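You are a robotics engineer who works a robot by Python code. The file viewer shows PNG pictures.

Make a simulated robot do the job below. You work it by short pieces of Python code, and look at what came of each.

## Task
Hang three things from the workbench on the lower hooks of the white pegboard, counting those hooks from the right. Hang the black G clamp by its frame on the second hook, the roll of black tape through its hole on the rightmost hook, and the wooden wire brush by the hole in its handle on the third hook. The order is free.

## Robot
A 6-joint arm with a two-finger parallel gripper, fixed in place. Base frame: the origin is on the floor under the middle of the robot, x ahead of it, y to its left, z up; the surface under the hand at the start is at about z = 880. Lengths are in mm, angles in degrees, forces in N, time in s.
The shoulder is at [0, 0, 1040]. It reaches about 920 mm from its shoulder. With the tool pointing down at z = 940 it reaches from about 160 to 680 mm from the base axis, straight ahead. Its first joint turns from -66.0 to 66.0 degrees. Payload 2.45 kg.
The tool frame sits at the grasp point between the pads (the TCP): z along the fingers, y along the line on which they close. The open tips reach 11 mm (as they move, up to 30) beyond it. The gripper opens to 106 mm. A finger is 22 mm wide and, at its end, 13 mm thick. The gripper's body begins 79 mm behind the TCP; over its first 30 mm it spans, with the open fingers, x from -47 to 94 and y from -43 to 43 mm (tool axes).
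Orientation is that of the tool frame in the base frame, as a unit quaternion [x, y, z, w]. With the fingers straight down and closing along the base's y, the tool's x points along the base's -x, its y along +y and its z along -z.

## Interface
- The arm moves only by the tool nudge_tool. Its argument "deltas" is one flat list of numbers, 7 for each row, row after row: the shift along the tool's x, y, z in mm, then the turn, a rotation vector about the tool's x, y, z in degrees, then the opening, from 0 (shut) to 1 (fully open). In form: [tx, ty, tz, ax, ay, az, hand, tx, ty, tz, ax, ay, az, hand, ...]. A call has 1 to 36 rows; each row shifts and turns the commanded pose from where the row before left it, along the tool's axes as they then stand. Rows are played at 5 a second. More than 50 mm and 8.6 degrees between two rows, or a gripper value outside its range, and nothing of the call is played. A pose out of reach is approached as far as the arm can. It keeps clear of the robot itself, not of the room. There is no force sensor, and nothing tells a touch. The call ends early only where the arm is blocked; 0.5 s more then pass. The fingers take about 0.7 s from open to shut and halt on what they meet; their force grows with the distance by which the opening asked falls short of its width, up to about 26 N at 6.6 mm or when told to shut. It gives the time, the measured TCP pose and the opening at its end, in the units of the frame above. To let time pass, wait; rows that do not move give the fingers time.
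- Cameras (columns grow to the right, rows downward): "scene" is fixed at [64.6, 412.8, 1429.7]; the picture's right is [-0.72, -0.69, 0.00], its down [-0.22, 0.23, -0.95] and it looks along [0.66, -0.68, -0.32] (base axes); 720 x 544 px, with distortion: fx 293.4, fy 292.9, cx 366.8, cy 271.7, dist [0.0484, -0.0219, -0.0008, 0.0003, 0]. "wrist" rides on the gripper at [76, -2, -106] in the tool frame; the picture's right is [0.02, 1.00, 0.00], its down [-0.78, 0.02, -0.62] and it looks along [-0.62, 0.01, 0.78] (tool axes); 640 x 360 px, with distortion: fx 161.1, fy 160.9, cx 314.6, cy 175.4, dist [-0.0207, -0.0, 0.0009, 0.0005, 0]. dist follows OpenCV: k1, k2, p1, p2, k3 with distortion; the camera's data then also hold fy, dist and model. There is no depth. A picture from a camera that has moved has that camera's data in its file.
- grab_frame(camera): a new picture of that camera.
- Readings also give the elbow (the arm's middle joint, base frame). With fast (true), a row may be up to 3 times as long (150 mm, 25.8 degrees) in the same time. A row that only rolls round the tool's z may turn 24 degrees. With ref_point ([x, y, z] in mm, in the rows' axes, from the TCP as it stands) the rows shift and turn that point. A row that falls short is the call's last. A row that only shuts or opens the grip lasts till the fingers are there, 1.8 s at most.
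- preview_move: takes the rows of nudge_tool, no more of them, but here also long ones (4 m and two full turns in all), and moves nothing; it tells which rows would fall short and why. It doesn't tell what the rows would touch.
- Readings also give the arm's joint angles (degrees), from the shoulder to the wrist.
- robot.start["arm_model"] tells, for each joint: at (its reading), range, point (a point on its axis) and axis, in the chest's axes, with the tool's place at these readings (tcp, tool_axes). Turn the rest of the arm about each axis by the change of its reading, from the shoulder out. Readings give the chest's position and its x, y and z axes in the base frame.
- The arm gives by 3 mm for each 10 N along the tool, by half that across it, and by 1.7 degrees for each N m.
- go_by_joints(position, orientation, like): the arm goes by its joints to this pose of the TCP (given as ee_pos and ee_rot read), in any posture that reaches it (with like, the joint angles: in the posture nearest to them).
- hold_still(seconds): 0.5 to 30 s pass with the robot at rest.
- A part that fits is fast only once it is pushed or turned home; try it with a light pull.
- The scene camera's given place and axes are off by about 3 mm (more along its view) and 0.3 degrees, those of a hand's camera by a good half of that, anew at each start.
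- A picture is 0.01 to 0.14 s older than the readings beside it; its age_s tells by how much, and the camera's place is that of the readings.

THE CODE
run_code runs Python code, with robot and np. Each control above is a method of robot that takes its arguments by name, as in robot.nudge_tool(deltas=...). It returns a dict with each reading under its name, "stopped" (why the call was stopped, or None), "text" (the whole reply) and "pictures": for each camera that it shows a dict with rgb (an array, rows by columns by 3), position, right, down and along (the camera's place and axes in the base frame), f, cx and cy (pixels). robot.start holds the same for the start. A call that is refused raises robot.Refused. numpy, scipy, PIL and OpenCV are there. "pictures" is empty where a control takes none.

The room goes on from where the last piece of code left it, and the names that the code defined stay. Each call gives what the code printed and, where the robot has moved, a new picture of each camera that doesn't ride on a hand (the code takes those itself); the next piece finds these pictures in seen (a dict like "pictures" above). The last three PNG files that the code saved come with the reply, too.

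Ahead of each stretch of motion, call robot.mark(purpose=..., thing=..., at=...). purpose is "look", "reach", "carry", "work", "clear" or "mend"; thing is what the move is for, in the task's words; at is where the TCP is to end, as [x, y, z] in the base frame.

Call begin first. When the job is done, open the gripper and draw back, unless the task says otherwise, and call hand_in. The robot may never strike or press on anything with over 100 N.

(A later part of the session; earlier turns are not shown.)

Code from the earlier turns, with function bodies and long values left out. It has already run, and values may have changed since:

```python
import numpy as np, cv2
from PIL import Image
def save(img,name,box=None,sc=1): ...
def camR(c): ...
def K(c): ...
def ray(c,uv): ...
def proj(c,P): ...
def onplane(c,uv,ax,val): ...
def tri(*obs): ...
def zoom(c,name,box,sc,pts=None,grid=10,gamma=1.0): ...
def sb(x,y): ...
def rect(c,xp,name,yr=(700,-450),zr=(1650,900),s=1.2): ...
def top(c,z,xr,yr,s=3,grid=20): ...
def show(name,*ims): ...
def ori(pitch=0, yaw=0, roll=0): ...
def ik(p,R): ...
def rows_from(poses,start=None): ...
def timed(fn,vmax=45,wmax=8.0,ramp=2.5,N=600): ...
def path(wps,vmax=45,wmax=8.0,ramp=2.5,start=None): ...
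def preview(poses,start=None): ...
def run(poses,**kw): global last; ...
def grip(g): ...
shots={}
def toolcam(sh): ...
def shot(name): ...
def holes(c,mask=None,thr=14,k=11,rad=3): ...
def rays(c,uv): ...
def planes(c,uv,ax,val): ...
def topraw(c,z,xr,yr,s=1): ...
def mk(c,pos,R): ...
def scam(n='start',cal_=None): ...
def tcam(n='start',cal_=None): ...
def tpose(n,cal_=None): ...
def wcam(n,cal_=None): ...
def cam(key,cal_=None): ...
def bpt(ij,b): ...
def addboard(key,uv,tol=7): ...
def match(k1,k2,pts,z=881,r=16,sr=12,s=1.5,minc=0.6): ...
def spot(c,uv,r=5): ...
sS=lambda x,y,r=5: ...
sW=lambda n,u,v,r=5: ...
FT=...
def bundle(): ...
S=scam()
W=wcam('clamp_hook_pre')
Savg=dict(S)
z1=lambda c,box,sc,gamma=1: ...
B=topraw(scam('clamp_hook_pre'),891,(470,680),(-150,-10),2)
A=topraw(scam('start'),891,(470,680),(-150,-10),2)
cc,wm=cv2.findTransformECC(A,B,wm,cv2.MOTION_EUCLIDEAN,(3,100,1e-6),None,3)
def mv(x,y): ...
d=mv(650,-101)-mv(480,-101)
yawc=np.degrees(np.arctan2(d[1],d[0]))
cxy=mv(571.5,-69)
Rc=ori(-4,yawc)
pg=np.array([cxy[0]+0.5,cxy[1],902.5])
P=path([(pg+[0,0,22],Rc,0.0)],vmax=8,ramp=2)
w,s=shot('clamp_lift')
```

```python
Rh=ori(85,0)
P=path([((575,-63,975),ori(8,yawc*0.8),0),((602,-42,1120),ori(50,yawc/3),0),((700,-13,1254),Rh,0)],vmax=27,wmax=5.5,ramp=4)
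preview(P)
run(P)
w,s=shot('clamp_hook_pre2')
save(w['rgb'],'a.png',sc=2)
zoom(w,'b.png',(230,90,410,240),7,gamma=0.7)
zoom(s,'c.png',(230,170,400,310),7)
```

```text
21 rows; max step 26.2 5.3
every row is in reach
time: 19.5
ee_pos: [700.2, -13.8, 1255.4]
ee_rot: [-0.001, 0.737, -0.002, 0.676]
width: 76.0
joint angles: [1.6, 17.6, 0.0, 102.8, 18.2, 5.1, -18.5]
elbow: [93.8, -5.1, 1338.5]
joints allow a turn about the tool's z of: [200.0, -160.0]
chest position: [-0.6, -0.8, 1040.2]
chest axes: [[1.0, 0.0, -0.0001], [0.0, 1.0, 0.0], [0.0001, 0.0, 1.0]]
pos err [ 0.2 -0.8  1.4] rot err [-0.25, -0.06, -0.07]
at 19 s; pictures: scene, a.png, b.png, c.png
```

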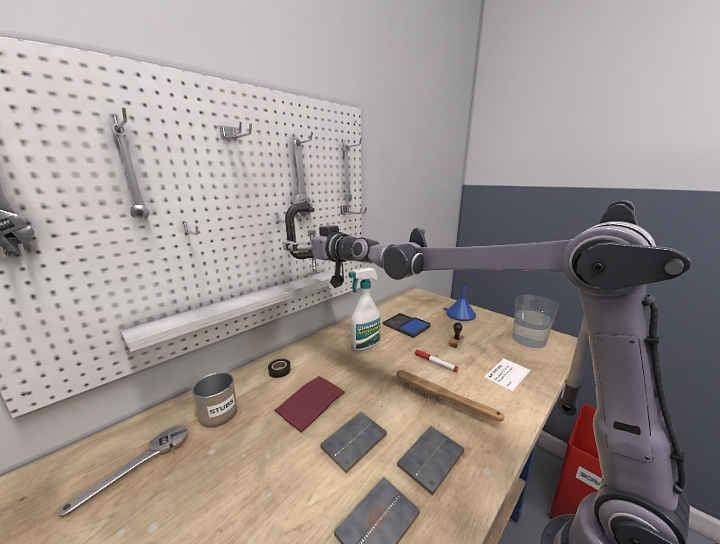

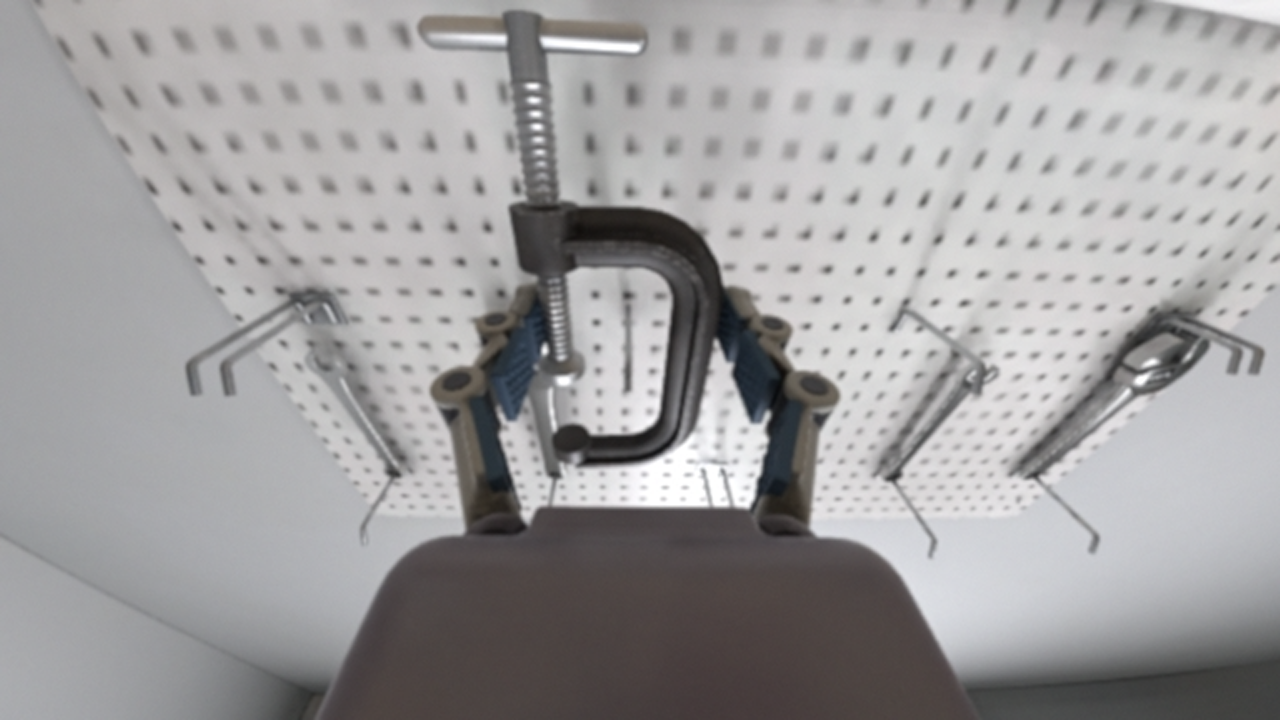

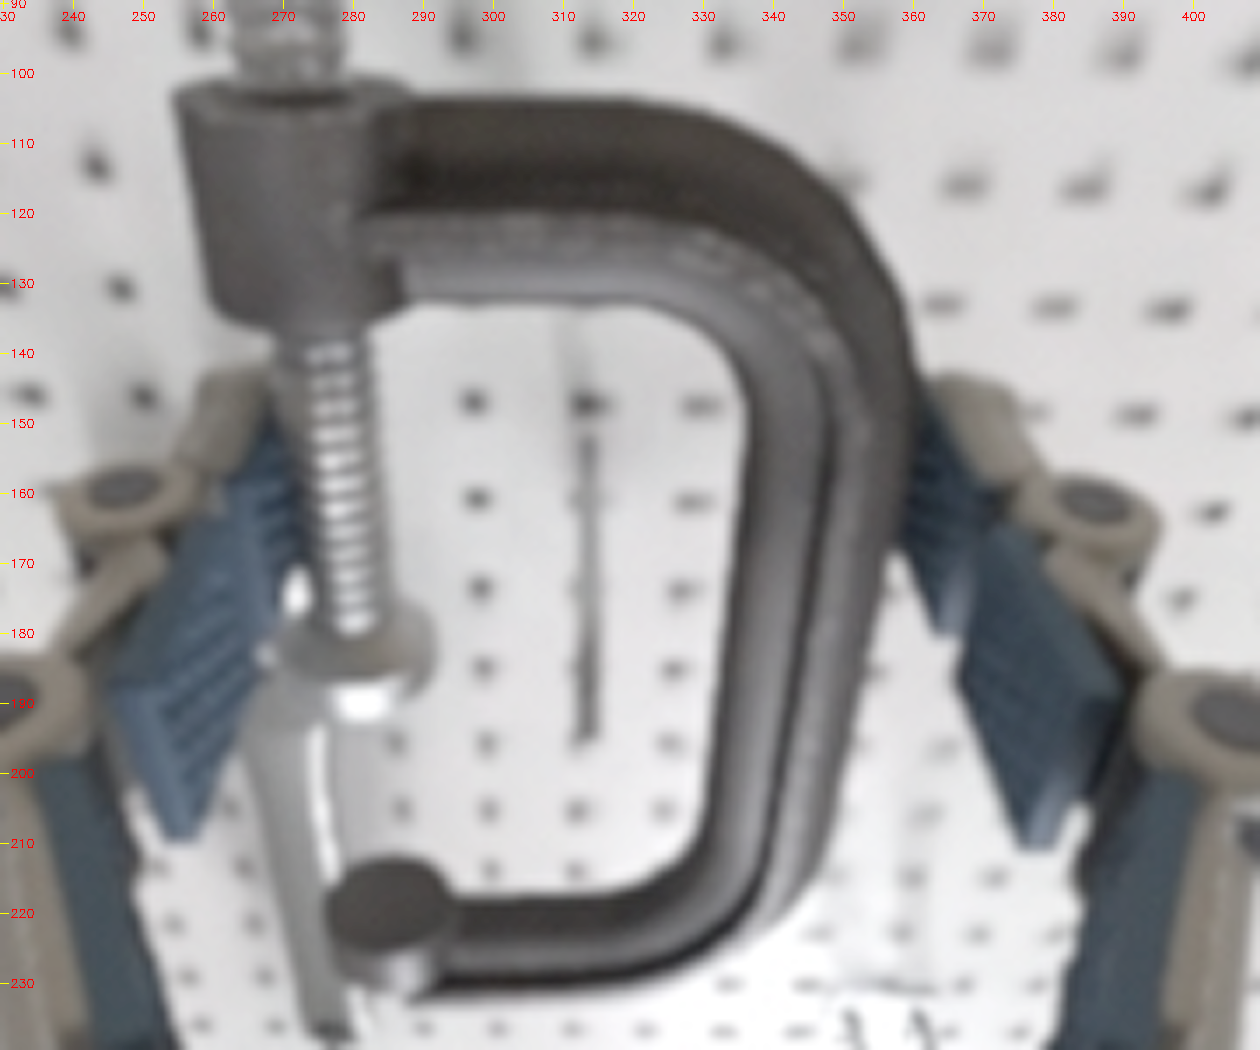

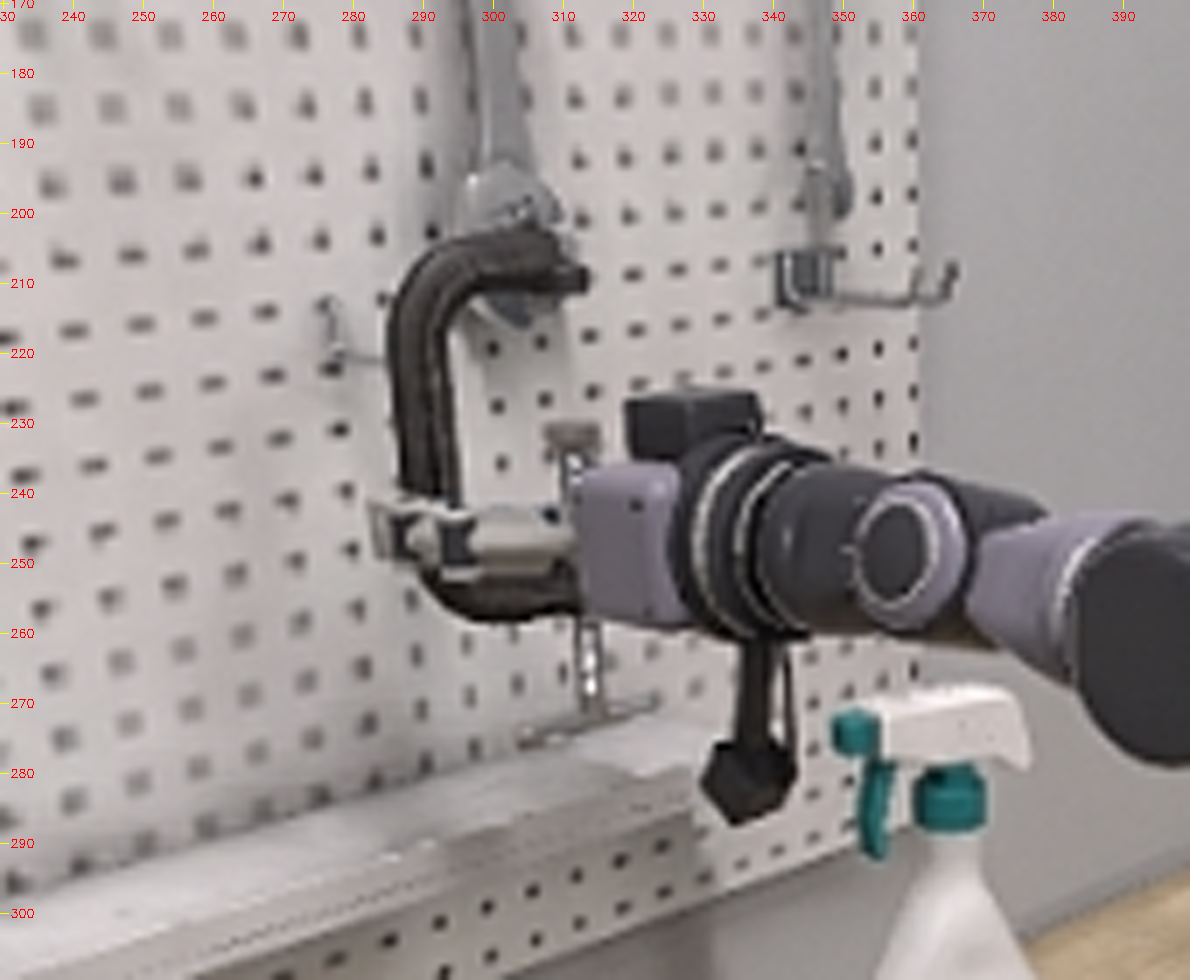

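```python
S=scam('clamp_hook_pre2');W=wcam('clamp_hook_pre2')
print('anvil face',*tri((S,(309.5,211.3)),(W,(285,218.5))))
print('inner edge on plane',onplane(W,(310,217.3),0,714),onplane(S,(300,210.2),0,714),'outer',onplane(S,(300,202.5),0,714))
P=path([((750,-13,1253),Rh,0),((775,-13,1238),Rh,0),((777,-13,1224),Rh,0)],vmax=16,ramp=2.5)
preview(P)
run(P)
w,s=shot('clamp_on')
save(w['rgb'],'a.png',sc=2)
zoom(w,'b.png',(230,120,410,260),7,gamma=0.7)
zoom(s,'c.png',(250,195,350,295),10)
```

```text
anvil face [ 712.48  -46.49 1330.45] [0.16 0.16]
inner edge on plane [ 714.    -18.32 1329.87] [ 714.    -18.66 1335.43] outer [ 714.    -20.38 1354.39]
9 rows; max step 14.3 0.0
every row is in reach
time: 21.4
ee_pos: [777.6, -13.1, 1225.7]
ee_rot: [-0.002, 0.737, -0.001, 0.676]
width: 76.0
joint angles: [1.3, 33.0, 0.0, 101.4, 15.3, 5.0, -15.5]
elbow: [170.6, -4.0, 1299.2]
joints allow a turn about the tool's z of: [190.0, -160.0]
chest position: [-0.7, -0.8, 1040.2]
chest axes: [[1.0, 0.0, 0.0], [0.0, 1.0, 0.0], [0.0, 0.0, 1.0]]
pos err [ 0.6 -0.1  1.7] rot err [-0.24, -0.06, 0.09]
at 21 s; pictures: scene, a.png, b.png, c.png
```

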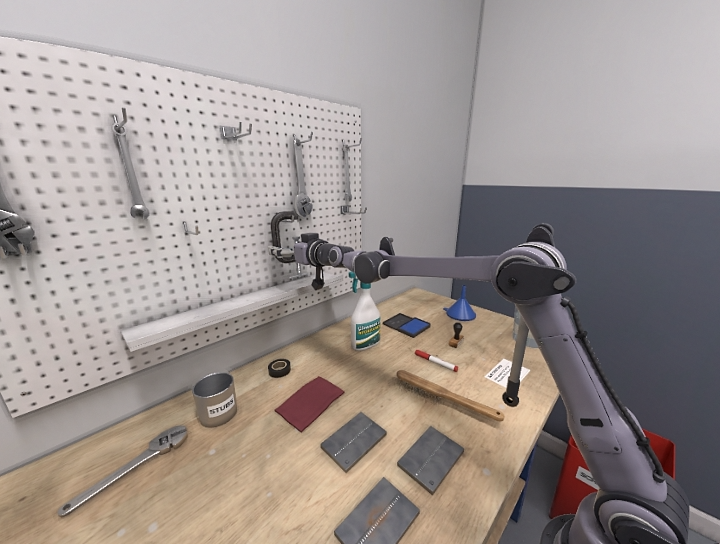

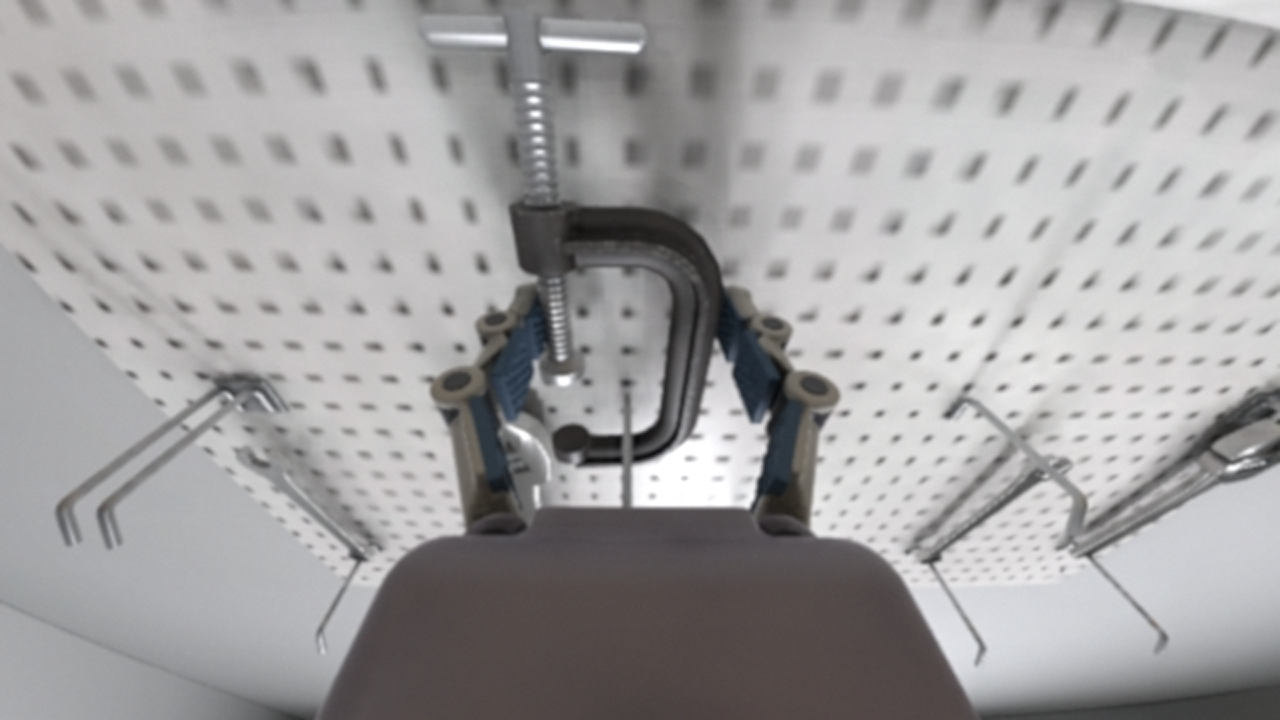

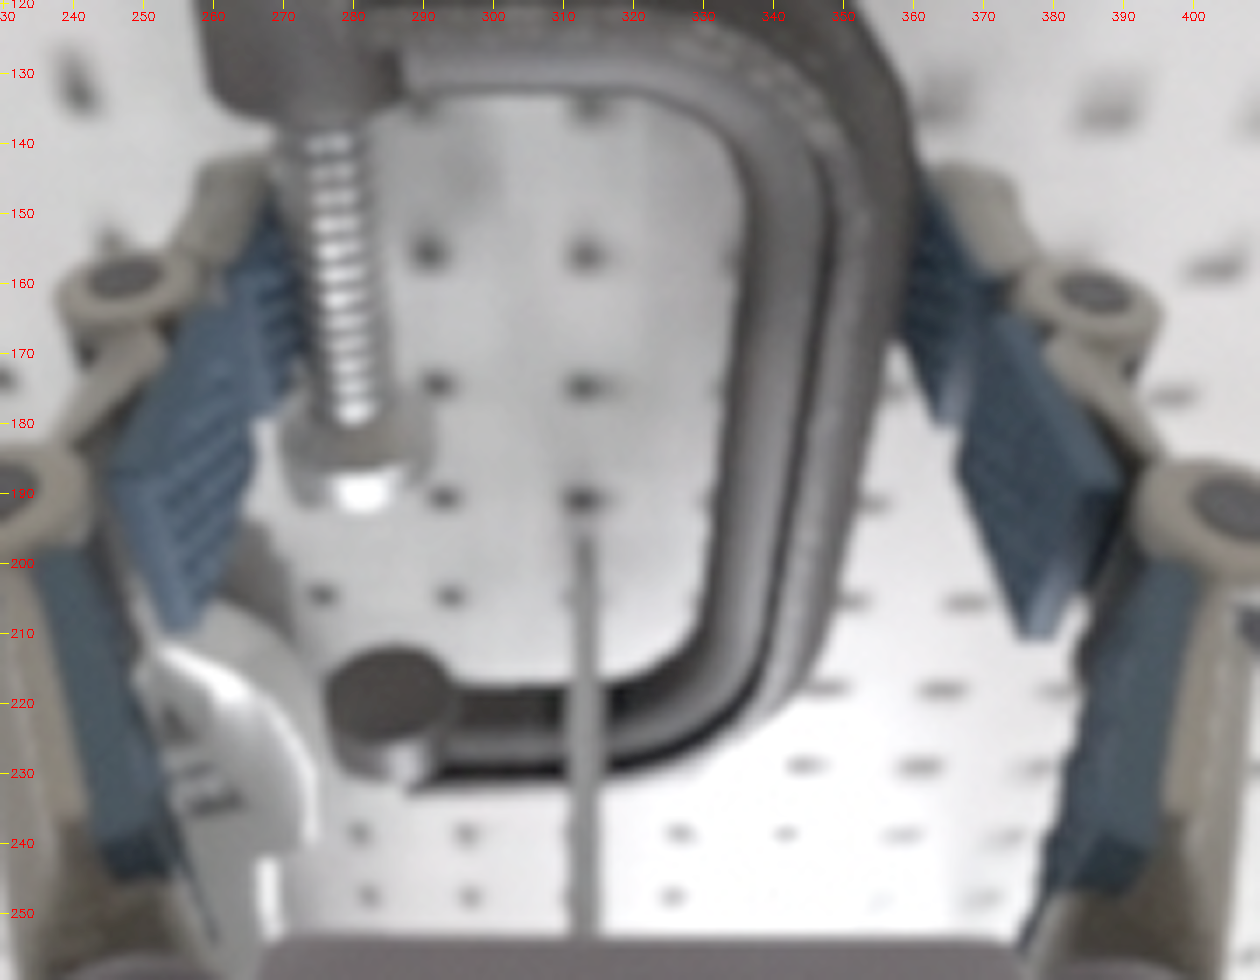

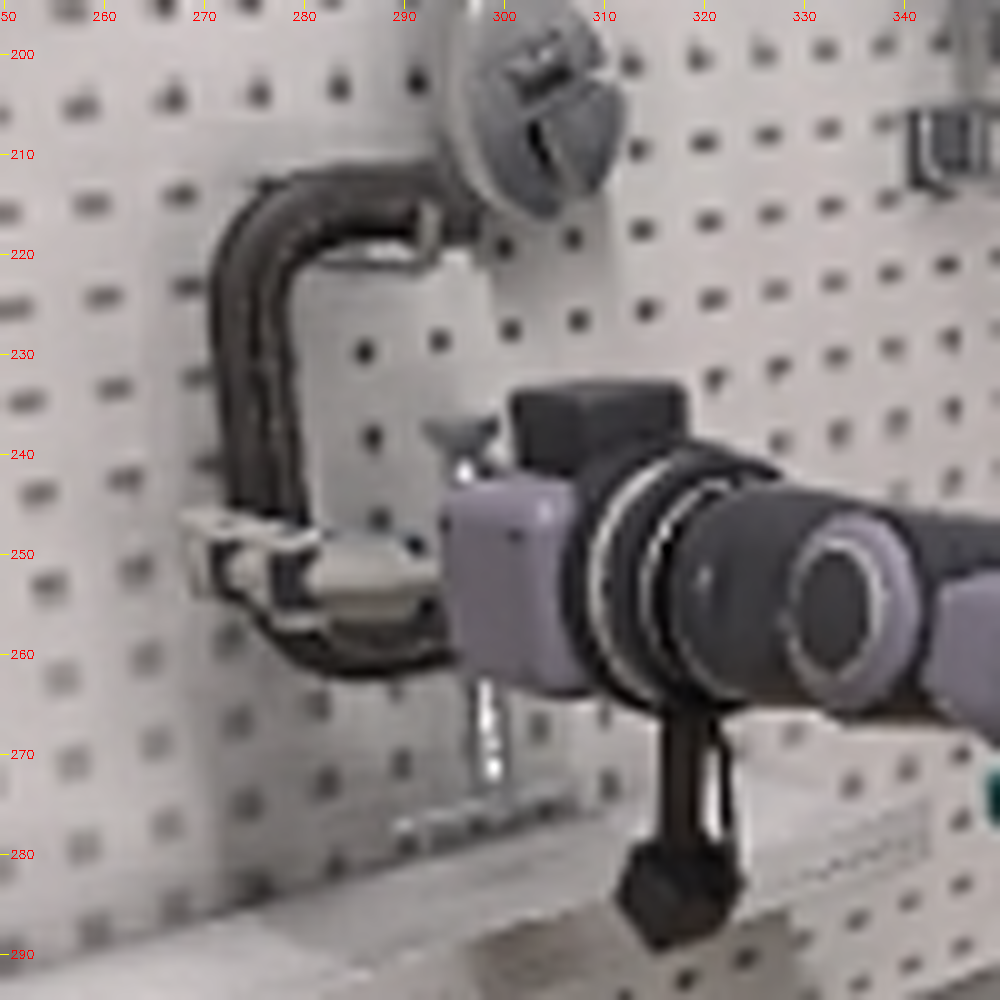

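```python
shots['clamp_grip2']['cp']=shots['clamp_grip2']['cp']+[0,0,1.5]
for n,vm in [('clamp_hook_pre2',200),('clamp_on',260)]:
    h=holes(shots[n]['w'],k=19,rad=5);h=h[(h[:,1]<vm)&((h[:,0]<205)|(h[:,0]>425))];addboard(n,h,3.5)
FT[:]=[f if f[3] is None else f[:3]+(None,) for f in FT]
bundle()
S=scam();W=wcam('clamp_pre')
def circ(cx,cy,z,r,n=60):
    a=np.linspace(0,2*np.pi,n);return np.c_[cx+r*np.cos(a),cy+r*np.sin(a),np.full(n,z)]
show('a.png',top(S,899,(690,800),(15,125),6,grid=10),top(W,899,(690,800),(15,125),6,grid=10))
show('b.png',top(S,880.2,(690,800),(15,125),6,grid=10),top(W,880.2,(690,800),(15,125),6,grid=10))
for k,a,b in [('nozzle',(349.5,274),(295,222)),('back top',(373,268.3),(269.5,222.5))]: print(k,*tri((S,a),(wcam('start'),b)))
```

```text
clamp_hook_pre2 184 offset [0.17 1.23]
clamp_on 203 offset [ 0.68 -1.76]
S 594 rms [0.35 0.23] [0.03 0.03]
clamp_hook_pre 301 rms [0.43 0.33] [0.04 0.02]
clamp_pre 7 rms [0.33 0.24] [-0.04  0.08]
start 74 rms [0.18 0.14] [0.01 0.03]
clamp_hook_pre2 184 rms [0.38 0.29] [ 0.   -0.01]
clamp_on 203 rms [0.66 0.8 ] [0.02 0.02]
[614.14 298.23 880.15] [[0.0, 0.2], [-0.0, -0.1], [-0.0, 0.1]]
[559.53 257.73 880.13] [[0.0, 0.0], [0.0, -0.1], [-0.0, 0.1]]
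[522.73 224.49 880.13] [[0.1, 0.1], [0.0, 0.0]]
[452.85 260.1  880.13] [[-0.1, -0.1], [-0.0, -0.1]]
[191.11 -50.58 880.12] [[0.0, -0.2], [0.2, -0.1]]
[ 233.26 -240.56  880.12] [[-0.0, -0.2], [0.1, -0.1]]
[ 294.67 -507.18  880.13] [[-0.1, -0.0], [-0.0, -0.1]]
[ 309.96 -319.08  880.13] [[-0.1, 0.1], [-0.1, -0.1]]
[543.62   0.05 883.42] [[-0.0, 0.2], [-0.6, -0.5], [0.2, 0.3], [0.3, 0.2]]
[521.27 146.64 884.89] [[-0.4, -0.9], [0.5, -0.3], [-0.4, -0.1], [0.4, 0.3]]
[617.47 156.36 886.24] [[-0.1, -0.3], [-0.3, 0.2], [0.2, -0.4], [0.3, 0.5]]
[ 481.63 -101.07  892.35] [[-0.1, -0.0], [0.0, -0.0], [-0.3, -0.0]]
[ 219.32 -168.22  919.  ] [[-0.2, -0.0], [-0.1, -0.3]]
tip [ 11.   -52.88   6.75] -53.05
tip [11.   53.39  7.23] 53.05
tip [ 11.   -48.88  11.87] -48.8
tip [11.   49.14 12.03] 48.8
tip [ 11.   -26.84  22.86] -26.85
tip [11.   26.45 23.07] 26.85
{'s': array([-0.21, -1.33, -1.71, -0.06, -0.05, -0.  ]), 'w': array([-1.29, -1.74, -0.59, -0.15, -0.11,  0.03]), 'b': array([ 826.22,  -14.47, 1292.59,   -0.02]), 't': np.float64(880.1287268690061), 'sh': {'clamp_grip': array([ 0.37,  0.01, -0.44, -0.09, -0.02, -0.03]), 'clamp_hook_pre': array([-0.81,  0.57, -0.27,  0.15,  0.06,  0.02]), 'clamp_hook_pre2': array([ 0.35, -0.16, -0.63, -0.09,  0.08,  0.07]), 'clamp_on': array([ 0.24, -0.17,  1.8 , -0.06, -0.12, -0.01]), 'clamp_pre': array([-1.01, -0.46,  0.24,  0.04,  0.01, -0.  ]), 'start': array([ 0.29,  0.31,  0.25,  0.  , -0.03,  0.  ])}} sd [0.83 1.13 1.16 0.03 0.08 0.08 0.38 0.37 0.59 0.06 0.07 0.06 0.56 0.47
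 0.51 0.07 0.63]
nozzle [ 666.96 -142.79 1141.96] [2.01 2.01]
back top [ 658.05 -230.86 1145.41] [3.12 3.12]
at 21 s; pictures: a.png, b.png
```

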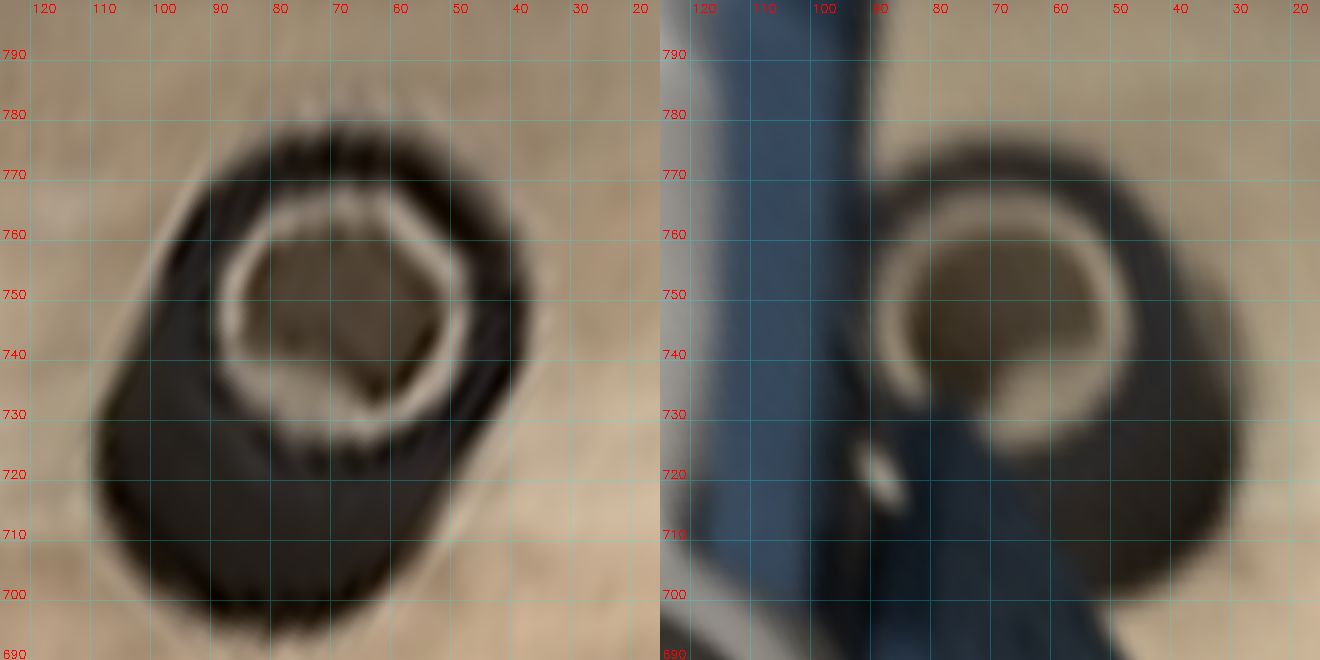

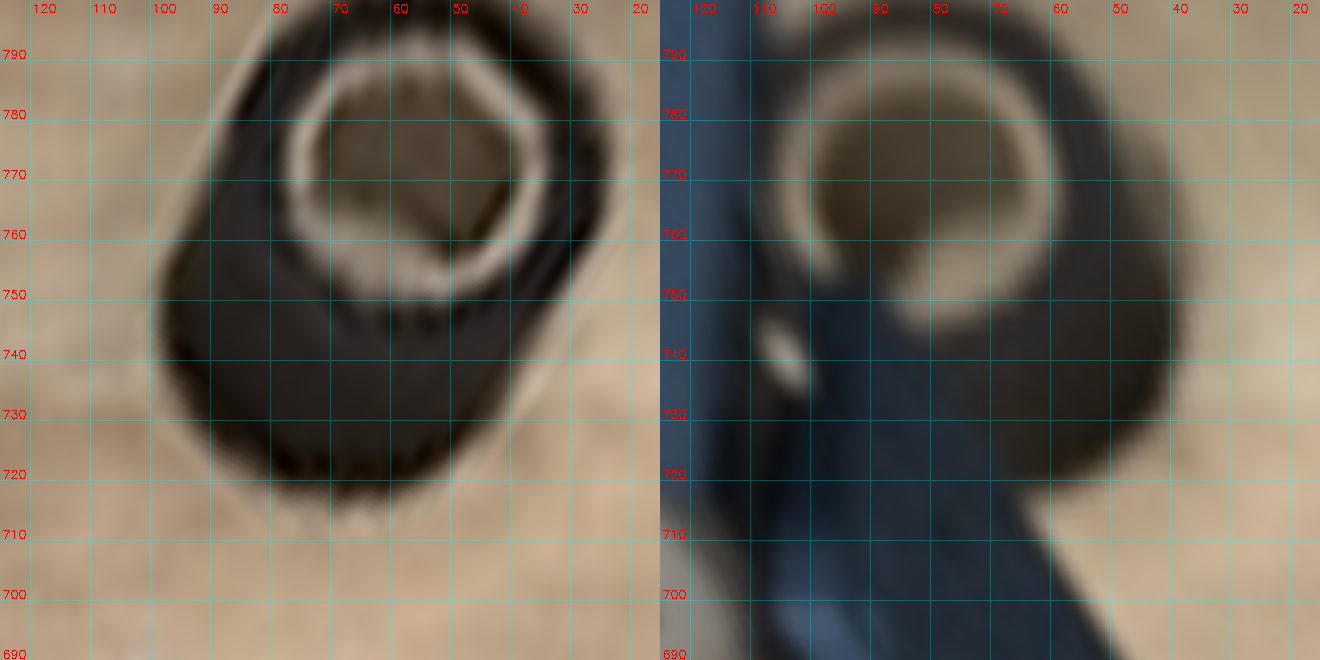

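```python
S=scam('clamp_on');p,R=tpose('clamp_on')
for uv in [(301,233.5),(307,235),(318,233.3),(295,242.5),(311,284),(318,290),(324.5,283),(322,239),(335,243.5)]:
    q=onplane(S,uv,1,p[1]);print(uv,R.inv().apply(q-p))
show('a.png',z1(Savg,(112,318,150,358),14),z1(scam('start'),(310,262,350,302),14))
W=wcam('start')
for v in (223.5,227.5,238): print(v,onplane(W,(340,v),0,826.5),onplane(W,(340,v),2,1107))
```

```text
(301, 233.5) [-45.32  -0.07 -71.97]
(307, 235) [-42.95  -0.08 -98.19]
(318, 233.3) [ -49.81   -0.1  -145.3 ]
(295, 242.5) [-19.18  -0.03 -37.89]
(311, 284) [ 89.06   0.07 -90.17]
(318, 290) [ 100.42    0.07 -119.05]
(324.5, 283) [  75.65    0.04 -150.37]
(322, 239) [ -36.83   -0.09 -158.82]
(335, 243.5) [ -29.58   -0.1  -206.13]
223.5 [ 826.5    48.43 1033.01] [ 720.09   26.11 1107.  ]
227.5 [ 826.5    45.72 1054.45] [ 747.12   29.41 1107.  ]
238 [ 826.5    39.14 1106.53] [ 825.69   38.98 1107.  ]
at 21 s; pictures: t.png, a.png
```

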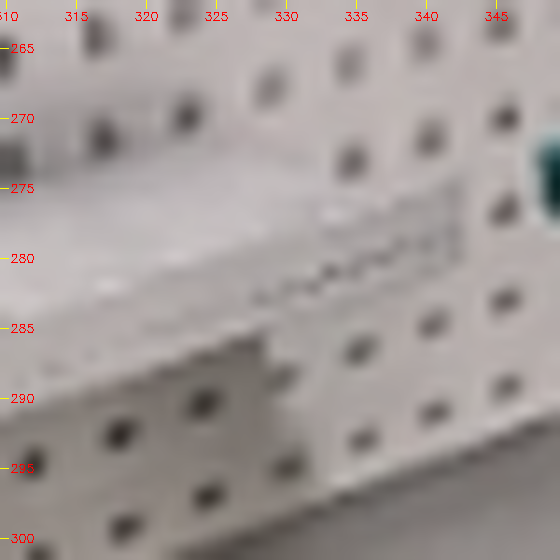

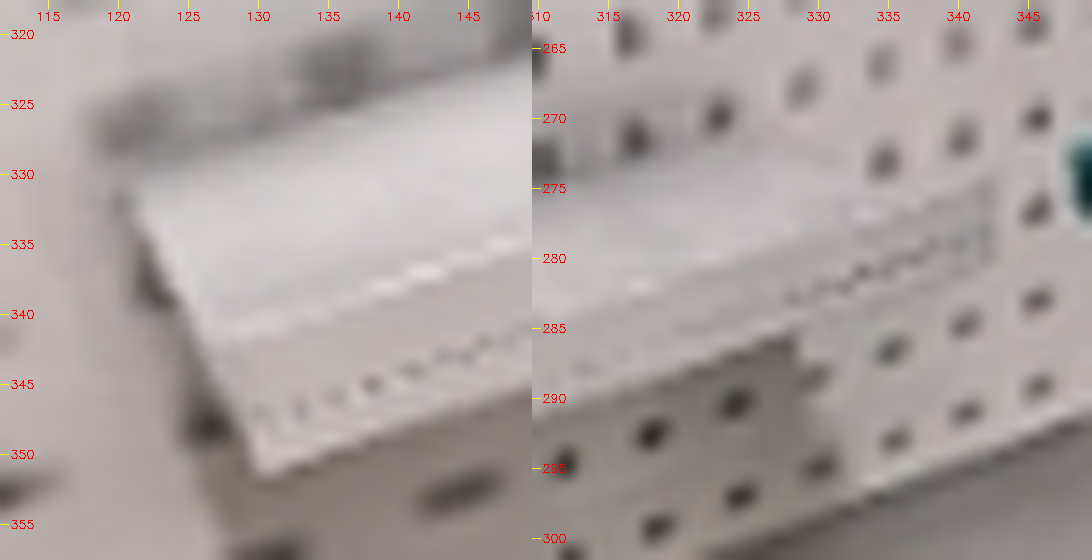

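```python
S=scam();W=wcam('start')
def edge(a,b,uv):
    o,d1=ray(S,a);_,d2=ray(S,b);n=np.cross(d1,d2);p,d=ray(W,uv);return p+d*((o-p)@n)/(d@n)
print('ledge front top',edge((126.5,342),(342.5,274.5),(340,227.5)),'bottom',edge((130,351.5),(342.5,281),(340,223.5)))
print(onplane(S,(121,331),0,826.5),onplane(S,(126.5,342),0,750),onplane(S,(130,351.5),0,750),onplane(S,(327,271.5),0,826.5),onplane(S,(342.5,274.5),0,750))
Rt=ori(22,0);zt=Rt.as_matrix()[:,2]
tipc=np.array([747.5+2.5,68,885.6]);pgt=tipc-26.3*zt;pret=pgt+[-28,0,48]
print(pgt,pret)
robot.mark(purpose='carry',thing='black G clamp',at=[777,-13,1222])
p0=np.array([777,-13,1222.])
run([(p0,Rh,0.0)])
robot.mark(purpose='clear',thing='black G clamp',at=[715,-13,1220])
run([(p0,Rh,0.80),(p0,Rh,0.92)])
w,s=shot('clamp_rel')
zoom(w,'b.png',(200,0,440,260),4,gamma=0.7)
zoom(s,'c.png',(250,195,350,295),10)
```

```text
ledge front top [ 718.33   23.49 1126.06] bottom [ 735.09   29.26 1096.57]
[ 826.5   368.25 1105.31] [ 750.    369.54 1112.27] [ 750.    368.57 1090.42] [ 826.5  -183.06 1104.22] [ 750.   -186.39 1111.  ]
[740.15  68.   909.98] [712.15  68.   957.98]
time: 21.7
ee_pos: [777.7, -13.2, 1225.6]
ee_rot: [0.0, 0.735, -0.003, 0.678]
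width: 76.0
joint angles: [1.3, 33.0, 0.0, 101.4, 15.5, 4.9, -15.8]
elbow: [170.6, -4.0, 1299.2]
joints allow a turn about the tool's z of: [190.0, -170.0]
chest position: [-0.8, -0.8, 1040.2]
chest axes: [[1.0, 0.0, 0.0001], [0.0, 1.0, 0.0], [-0.0001, 0.0, 1.0]]
pos err [ 0.7 -0.2  3.6] rot err [-0.25, -0.38, -0.23]
time: 22.7
ee_pos: [777.1, -12.2, 1223.4]
ee_rot: [0.001, 0.737, 0.0, 0.676]
width: 97.1
joint angles: [1.3, 33.1, 0.0, 101.8, 15.1, 5.1, -15.1]
elbow: [170.6, -1.2, 1300.6]
joints allow a turn about the tool's z of: [190.0, -170.0]
chest position: [-0.7, -0.8, 1040.2]
chest axes: [[1.0, 0.0, 0.0], [0.0, 1.0, 0.0], [0.0, 0.0, 1.0]]
pos err [0.1 0.8 1.4] rot err [0.08, -0.06, -0.08]
at 23 s; pictures: scene, b.png, c.png
```

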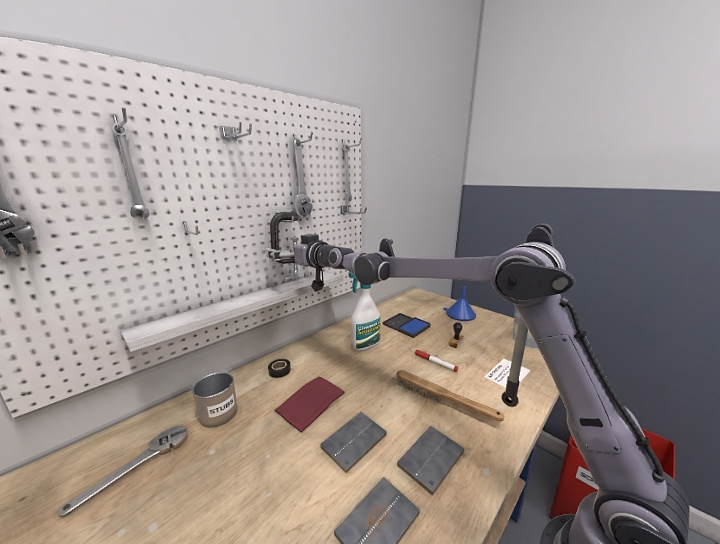

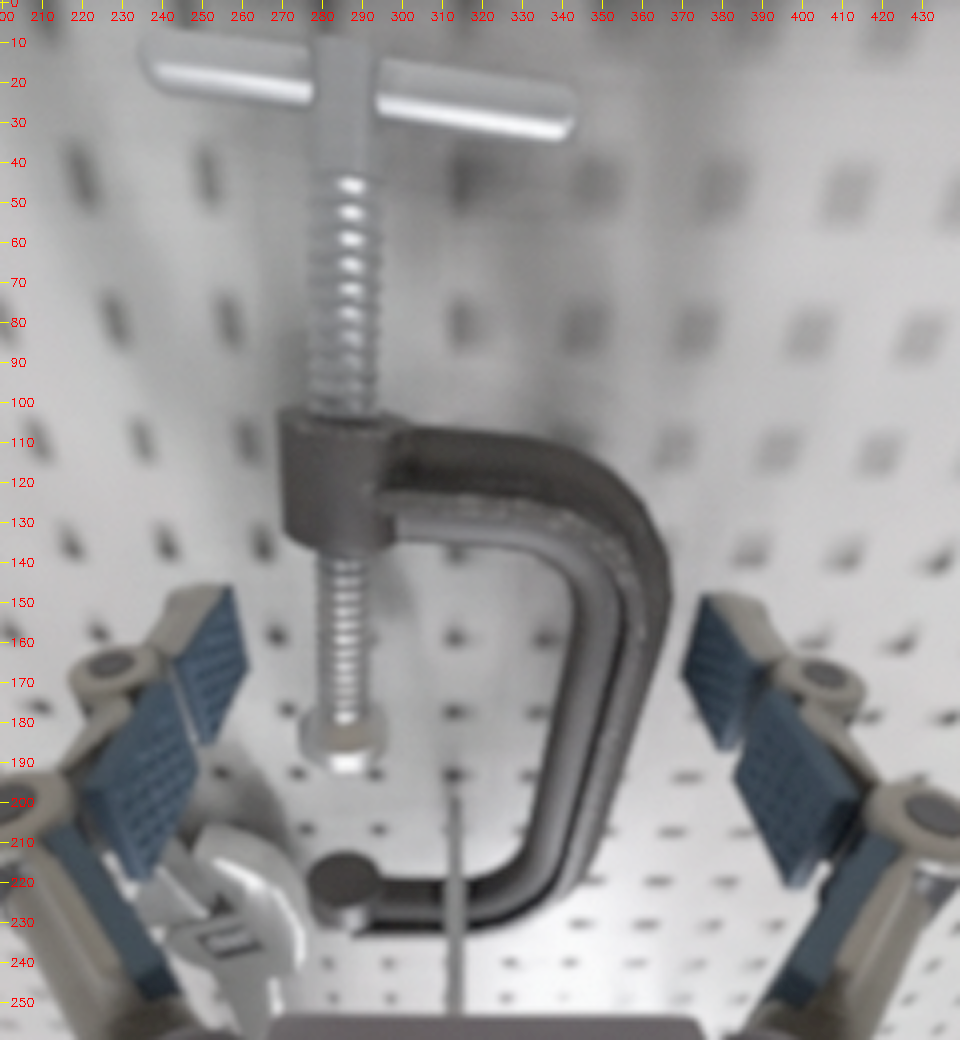

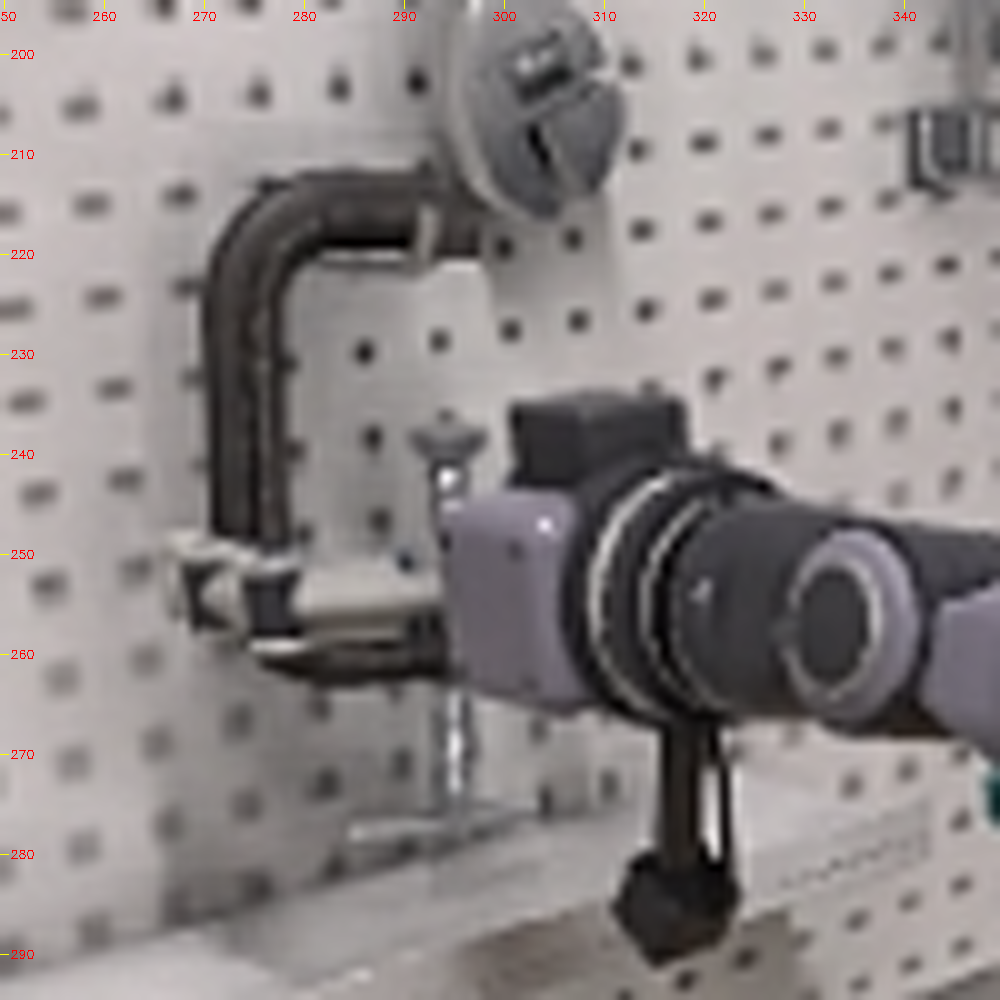

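```python
robot.mark(purpose='reach',thing='roll of black tape',at=pgt.round().tolist())
P=path([((728,-13,1221),ori(83),0.92),((655,18,1130),ori(55),0.85),((672,62,1020),ori(27),0.78),(pret,Rt,0.76)],vmax=38,wmax=8,ramp=3)
preview(P)
def clear_ledge(P):
    pts=np.array([[x,y,z] for x in(-50,0,47) for y in(-70,70) for z in (-150,-110,-80)]+[[x,y,z] for x in(-12,12) for y in(-60,60) for z in(-40,0,30)]+[[102,0,-120],[92,0,-88],[-38,0,-226]])
    out=[]
    for p,R,g in P:
        q=p+R.apply(pts);dx=np.clip(748-q[:,0],0,None);dz=np.clip(np.maximum(1088-q[:,2],q[:,2]-1113),0,None);out.append(np.hypot(dx,dz).min())
    return np.array(out)
print(clear_ledge(P).round())
run(P)
w,s=shot('tape_pre')
save(w['rgb'],'a.png',sc=2)
W=wcam('tape_pre')
show('b.png',top(W,899,(690,800),(15,125),6,grid=10),top(W,880.2,(690,800),(15,125),6,grid=10))
zoom(s,'c.png',(250,195,350,295),10)
```

```text
14 rows; max step 36.5 7.7
every row is in reach
[77. 94. 91. 75. 67. 66. 62. 61. 70. 78. 57. 41. 35. 32.]
time: 26.0
ee_pos: [712.5, 68.2, 957.9]
ee_rot: [0.0, 0.981, 0.0, 0.194]
width: 81.4
joint angles: [-6.2, 53.0, 0.0, 102.3, -2.5, 67.9, 6.6]
elbow: [246.2, 30.1, 1227.8]
joints allow a turn about the tool's z of: [160.0, -180.0]
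chest position: [-0.7, -0.8, 1040.2]
chest axes: [[1.0, 0.0, 0.0], [0.0, 1.0, 0.0], [0.0, 0.0, 1.0]]
pos err [ 0.35  0.2  -0.08] rot err [0.0, -0.37, 0.0]
at 26 s; pictures: scene, a.png, b.png, c.png
```

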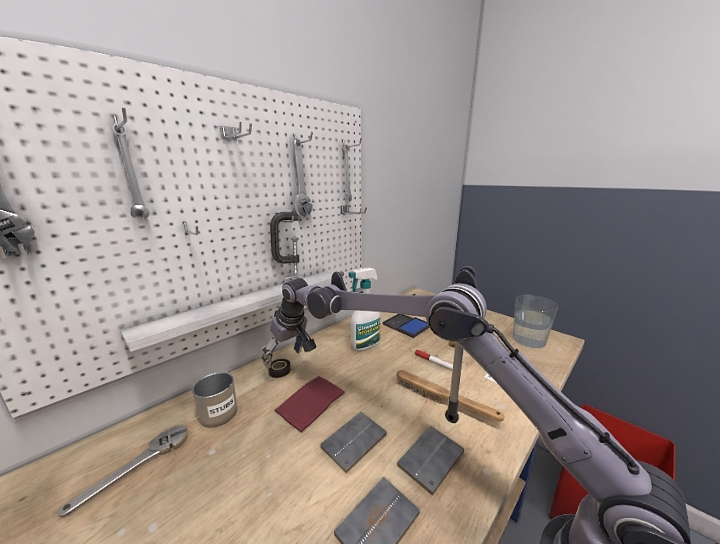

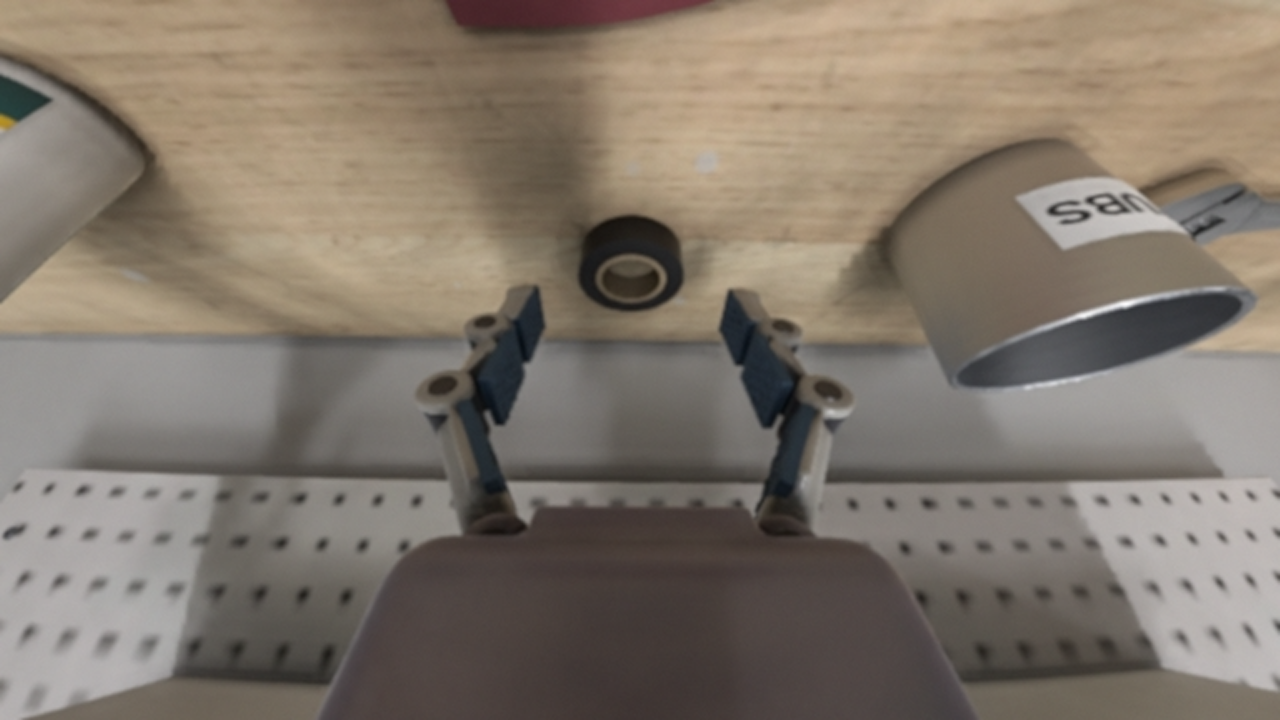

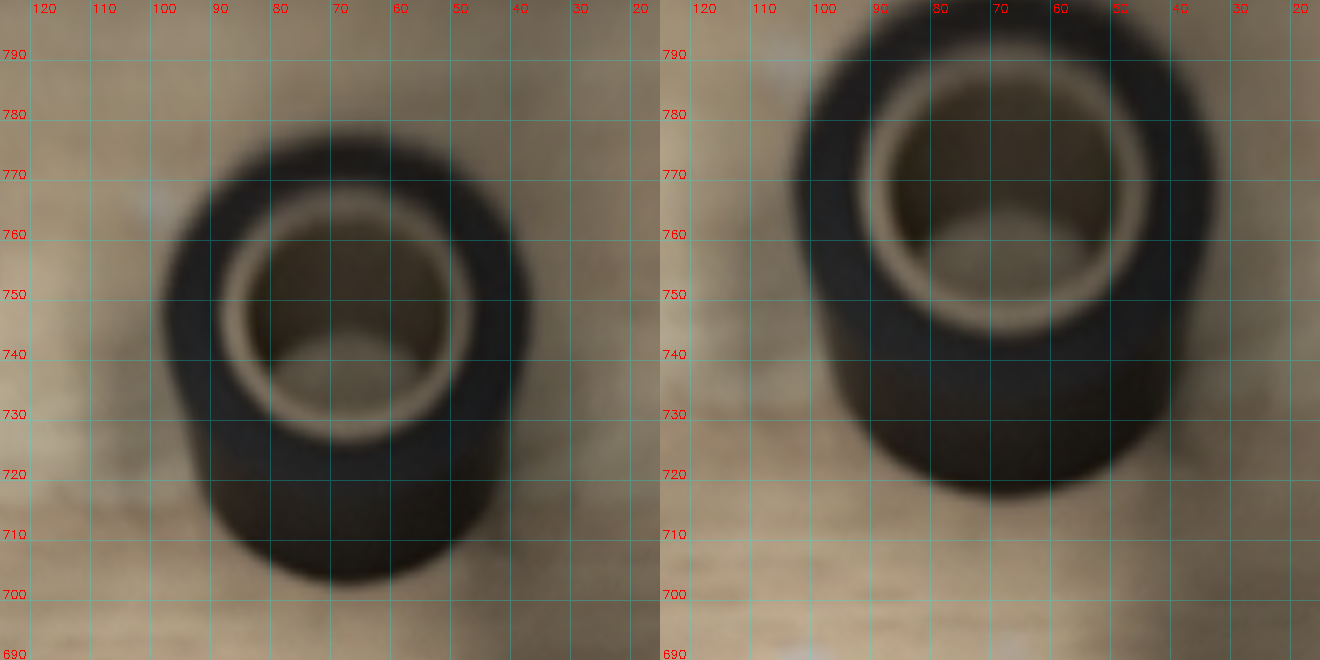

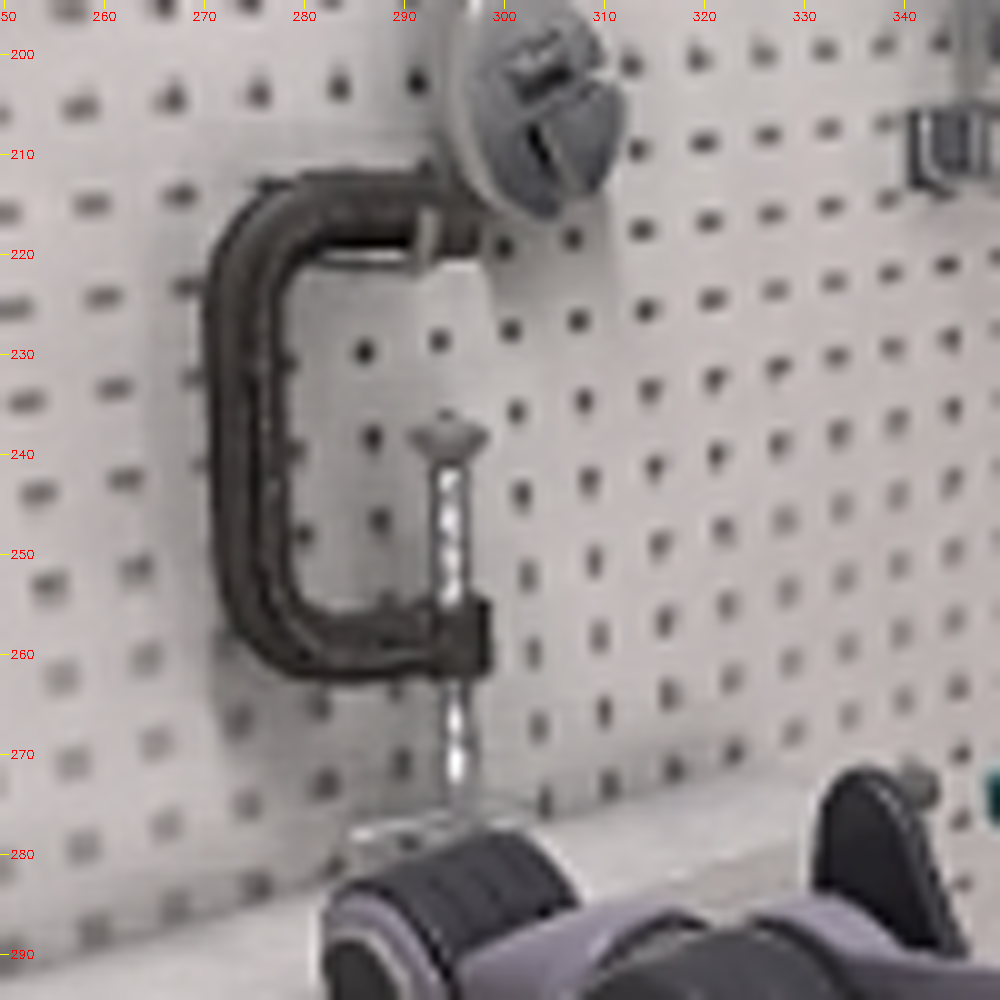

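```python
pgt=np.array([740.3,67.5,909.7])
robot.mark(purpose='reach',thing='roll of black tape',at=pgt.round().tolist())
P=path([(pgt,Rt,0.72)],vmax=22,ramp=2)+[(pgt,Rt,0.0)]
run(P)
w,s=shot('tape_grip')
zoom(w,'b.png',(240,110,400,220),8,gamma=0.6)
zoom(s,'c.png',(250,320,320,390),12)
```

```text
time: 28.3
ee_pos: [741.8, 66.9, 910.1]
ee_rot: [-0.001, 0.981, 0.0, 0.194]
width: 61.5
joint angles: [-5.9, 62.8, 0.0, 102.8, -2.4, 67.8, 6.3]
elbow: [275.4, 26.4, 1183.7]
joints allow a turn about the tool's z of: [160.0, -170.0]
chest position: [-0.7, -0.8, 1040.2]
chest axes: [[1.0, 0.0, 0.0], [0.0, 1.0, 0.0], [0.0, 0.0, 1.0]]
pos err [ 1.5 -0.6  0.4] rot err [-0.02, -0.37, 0.11]
at 28 s; pictures: scene, b.png, c.png
```

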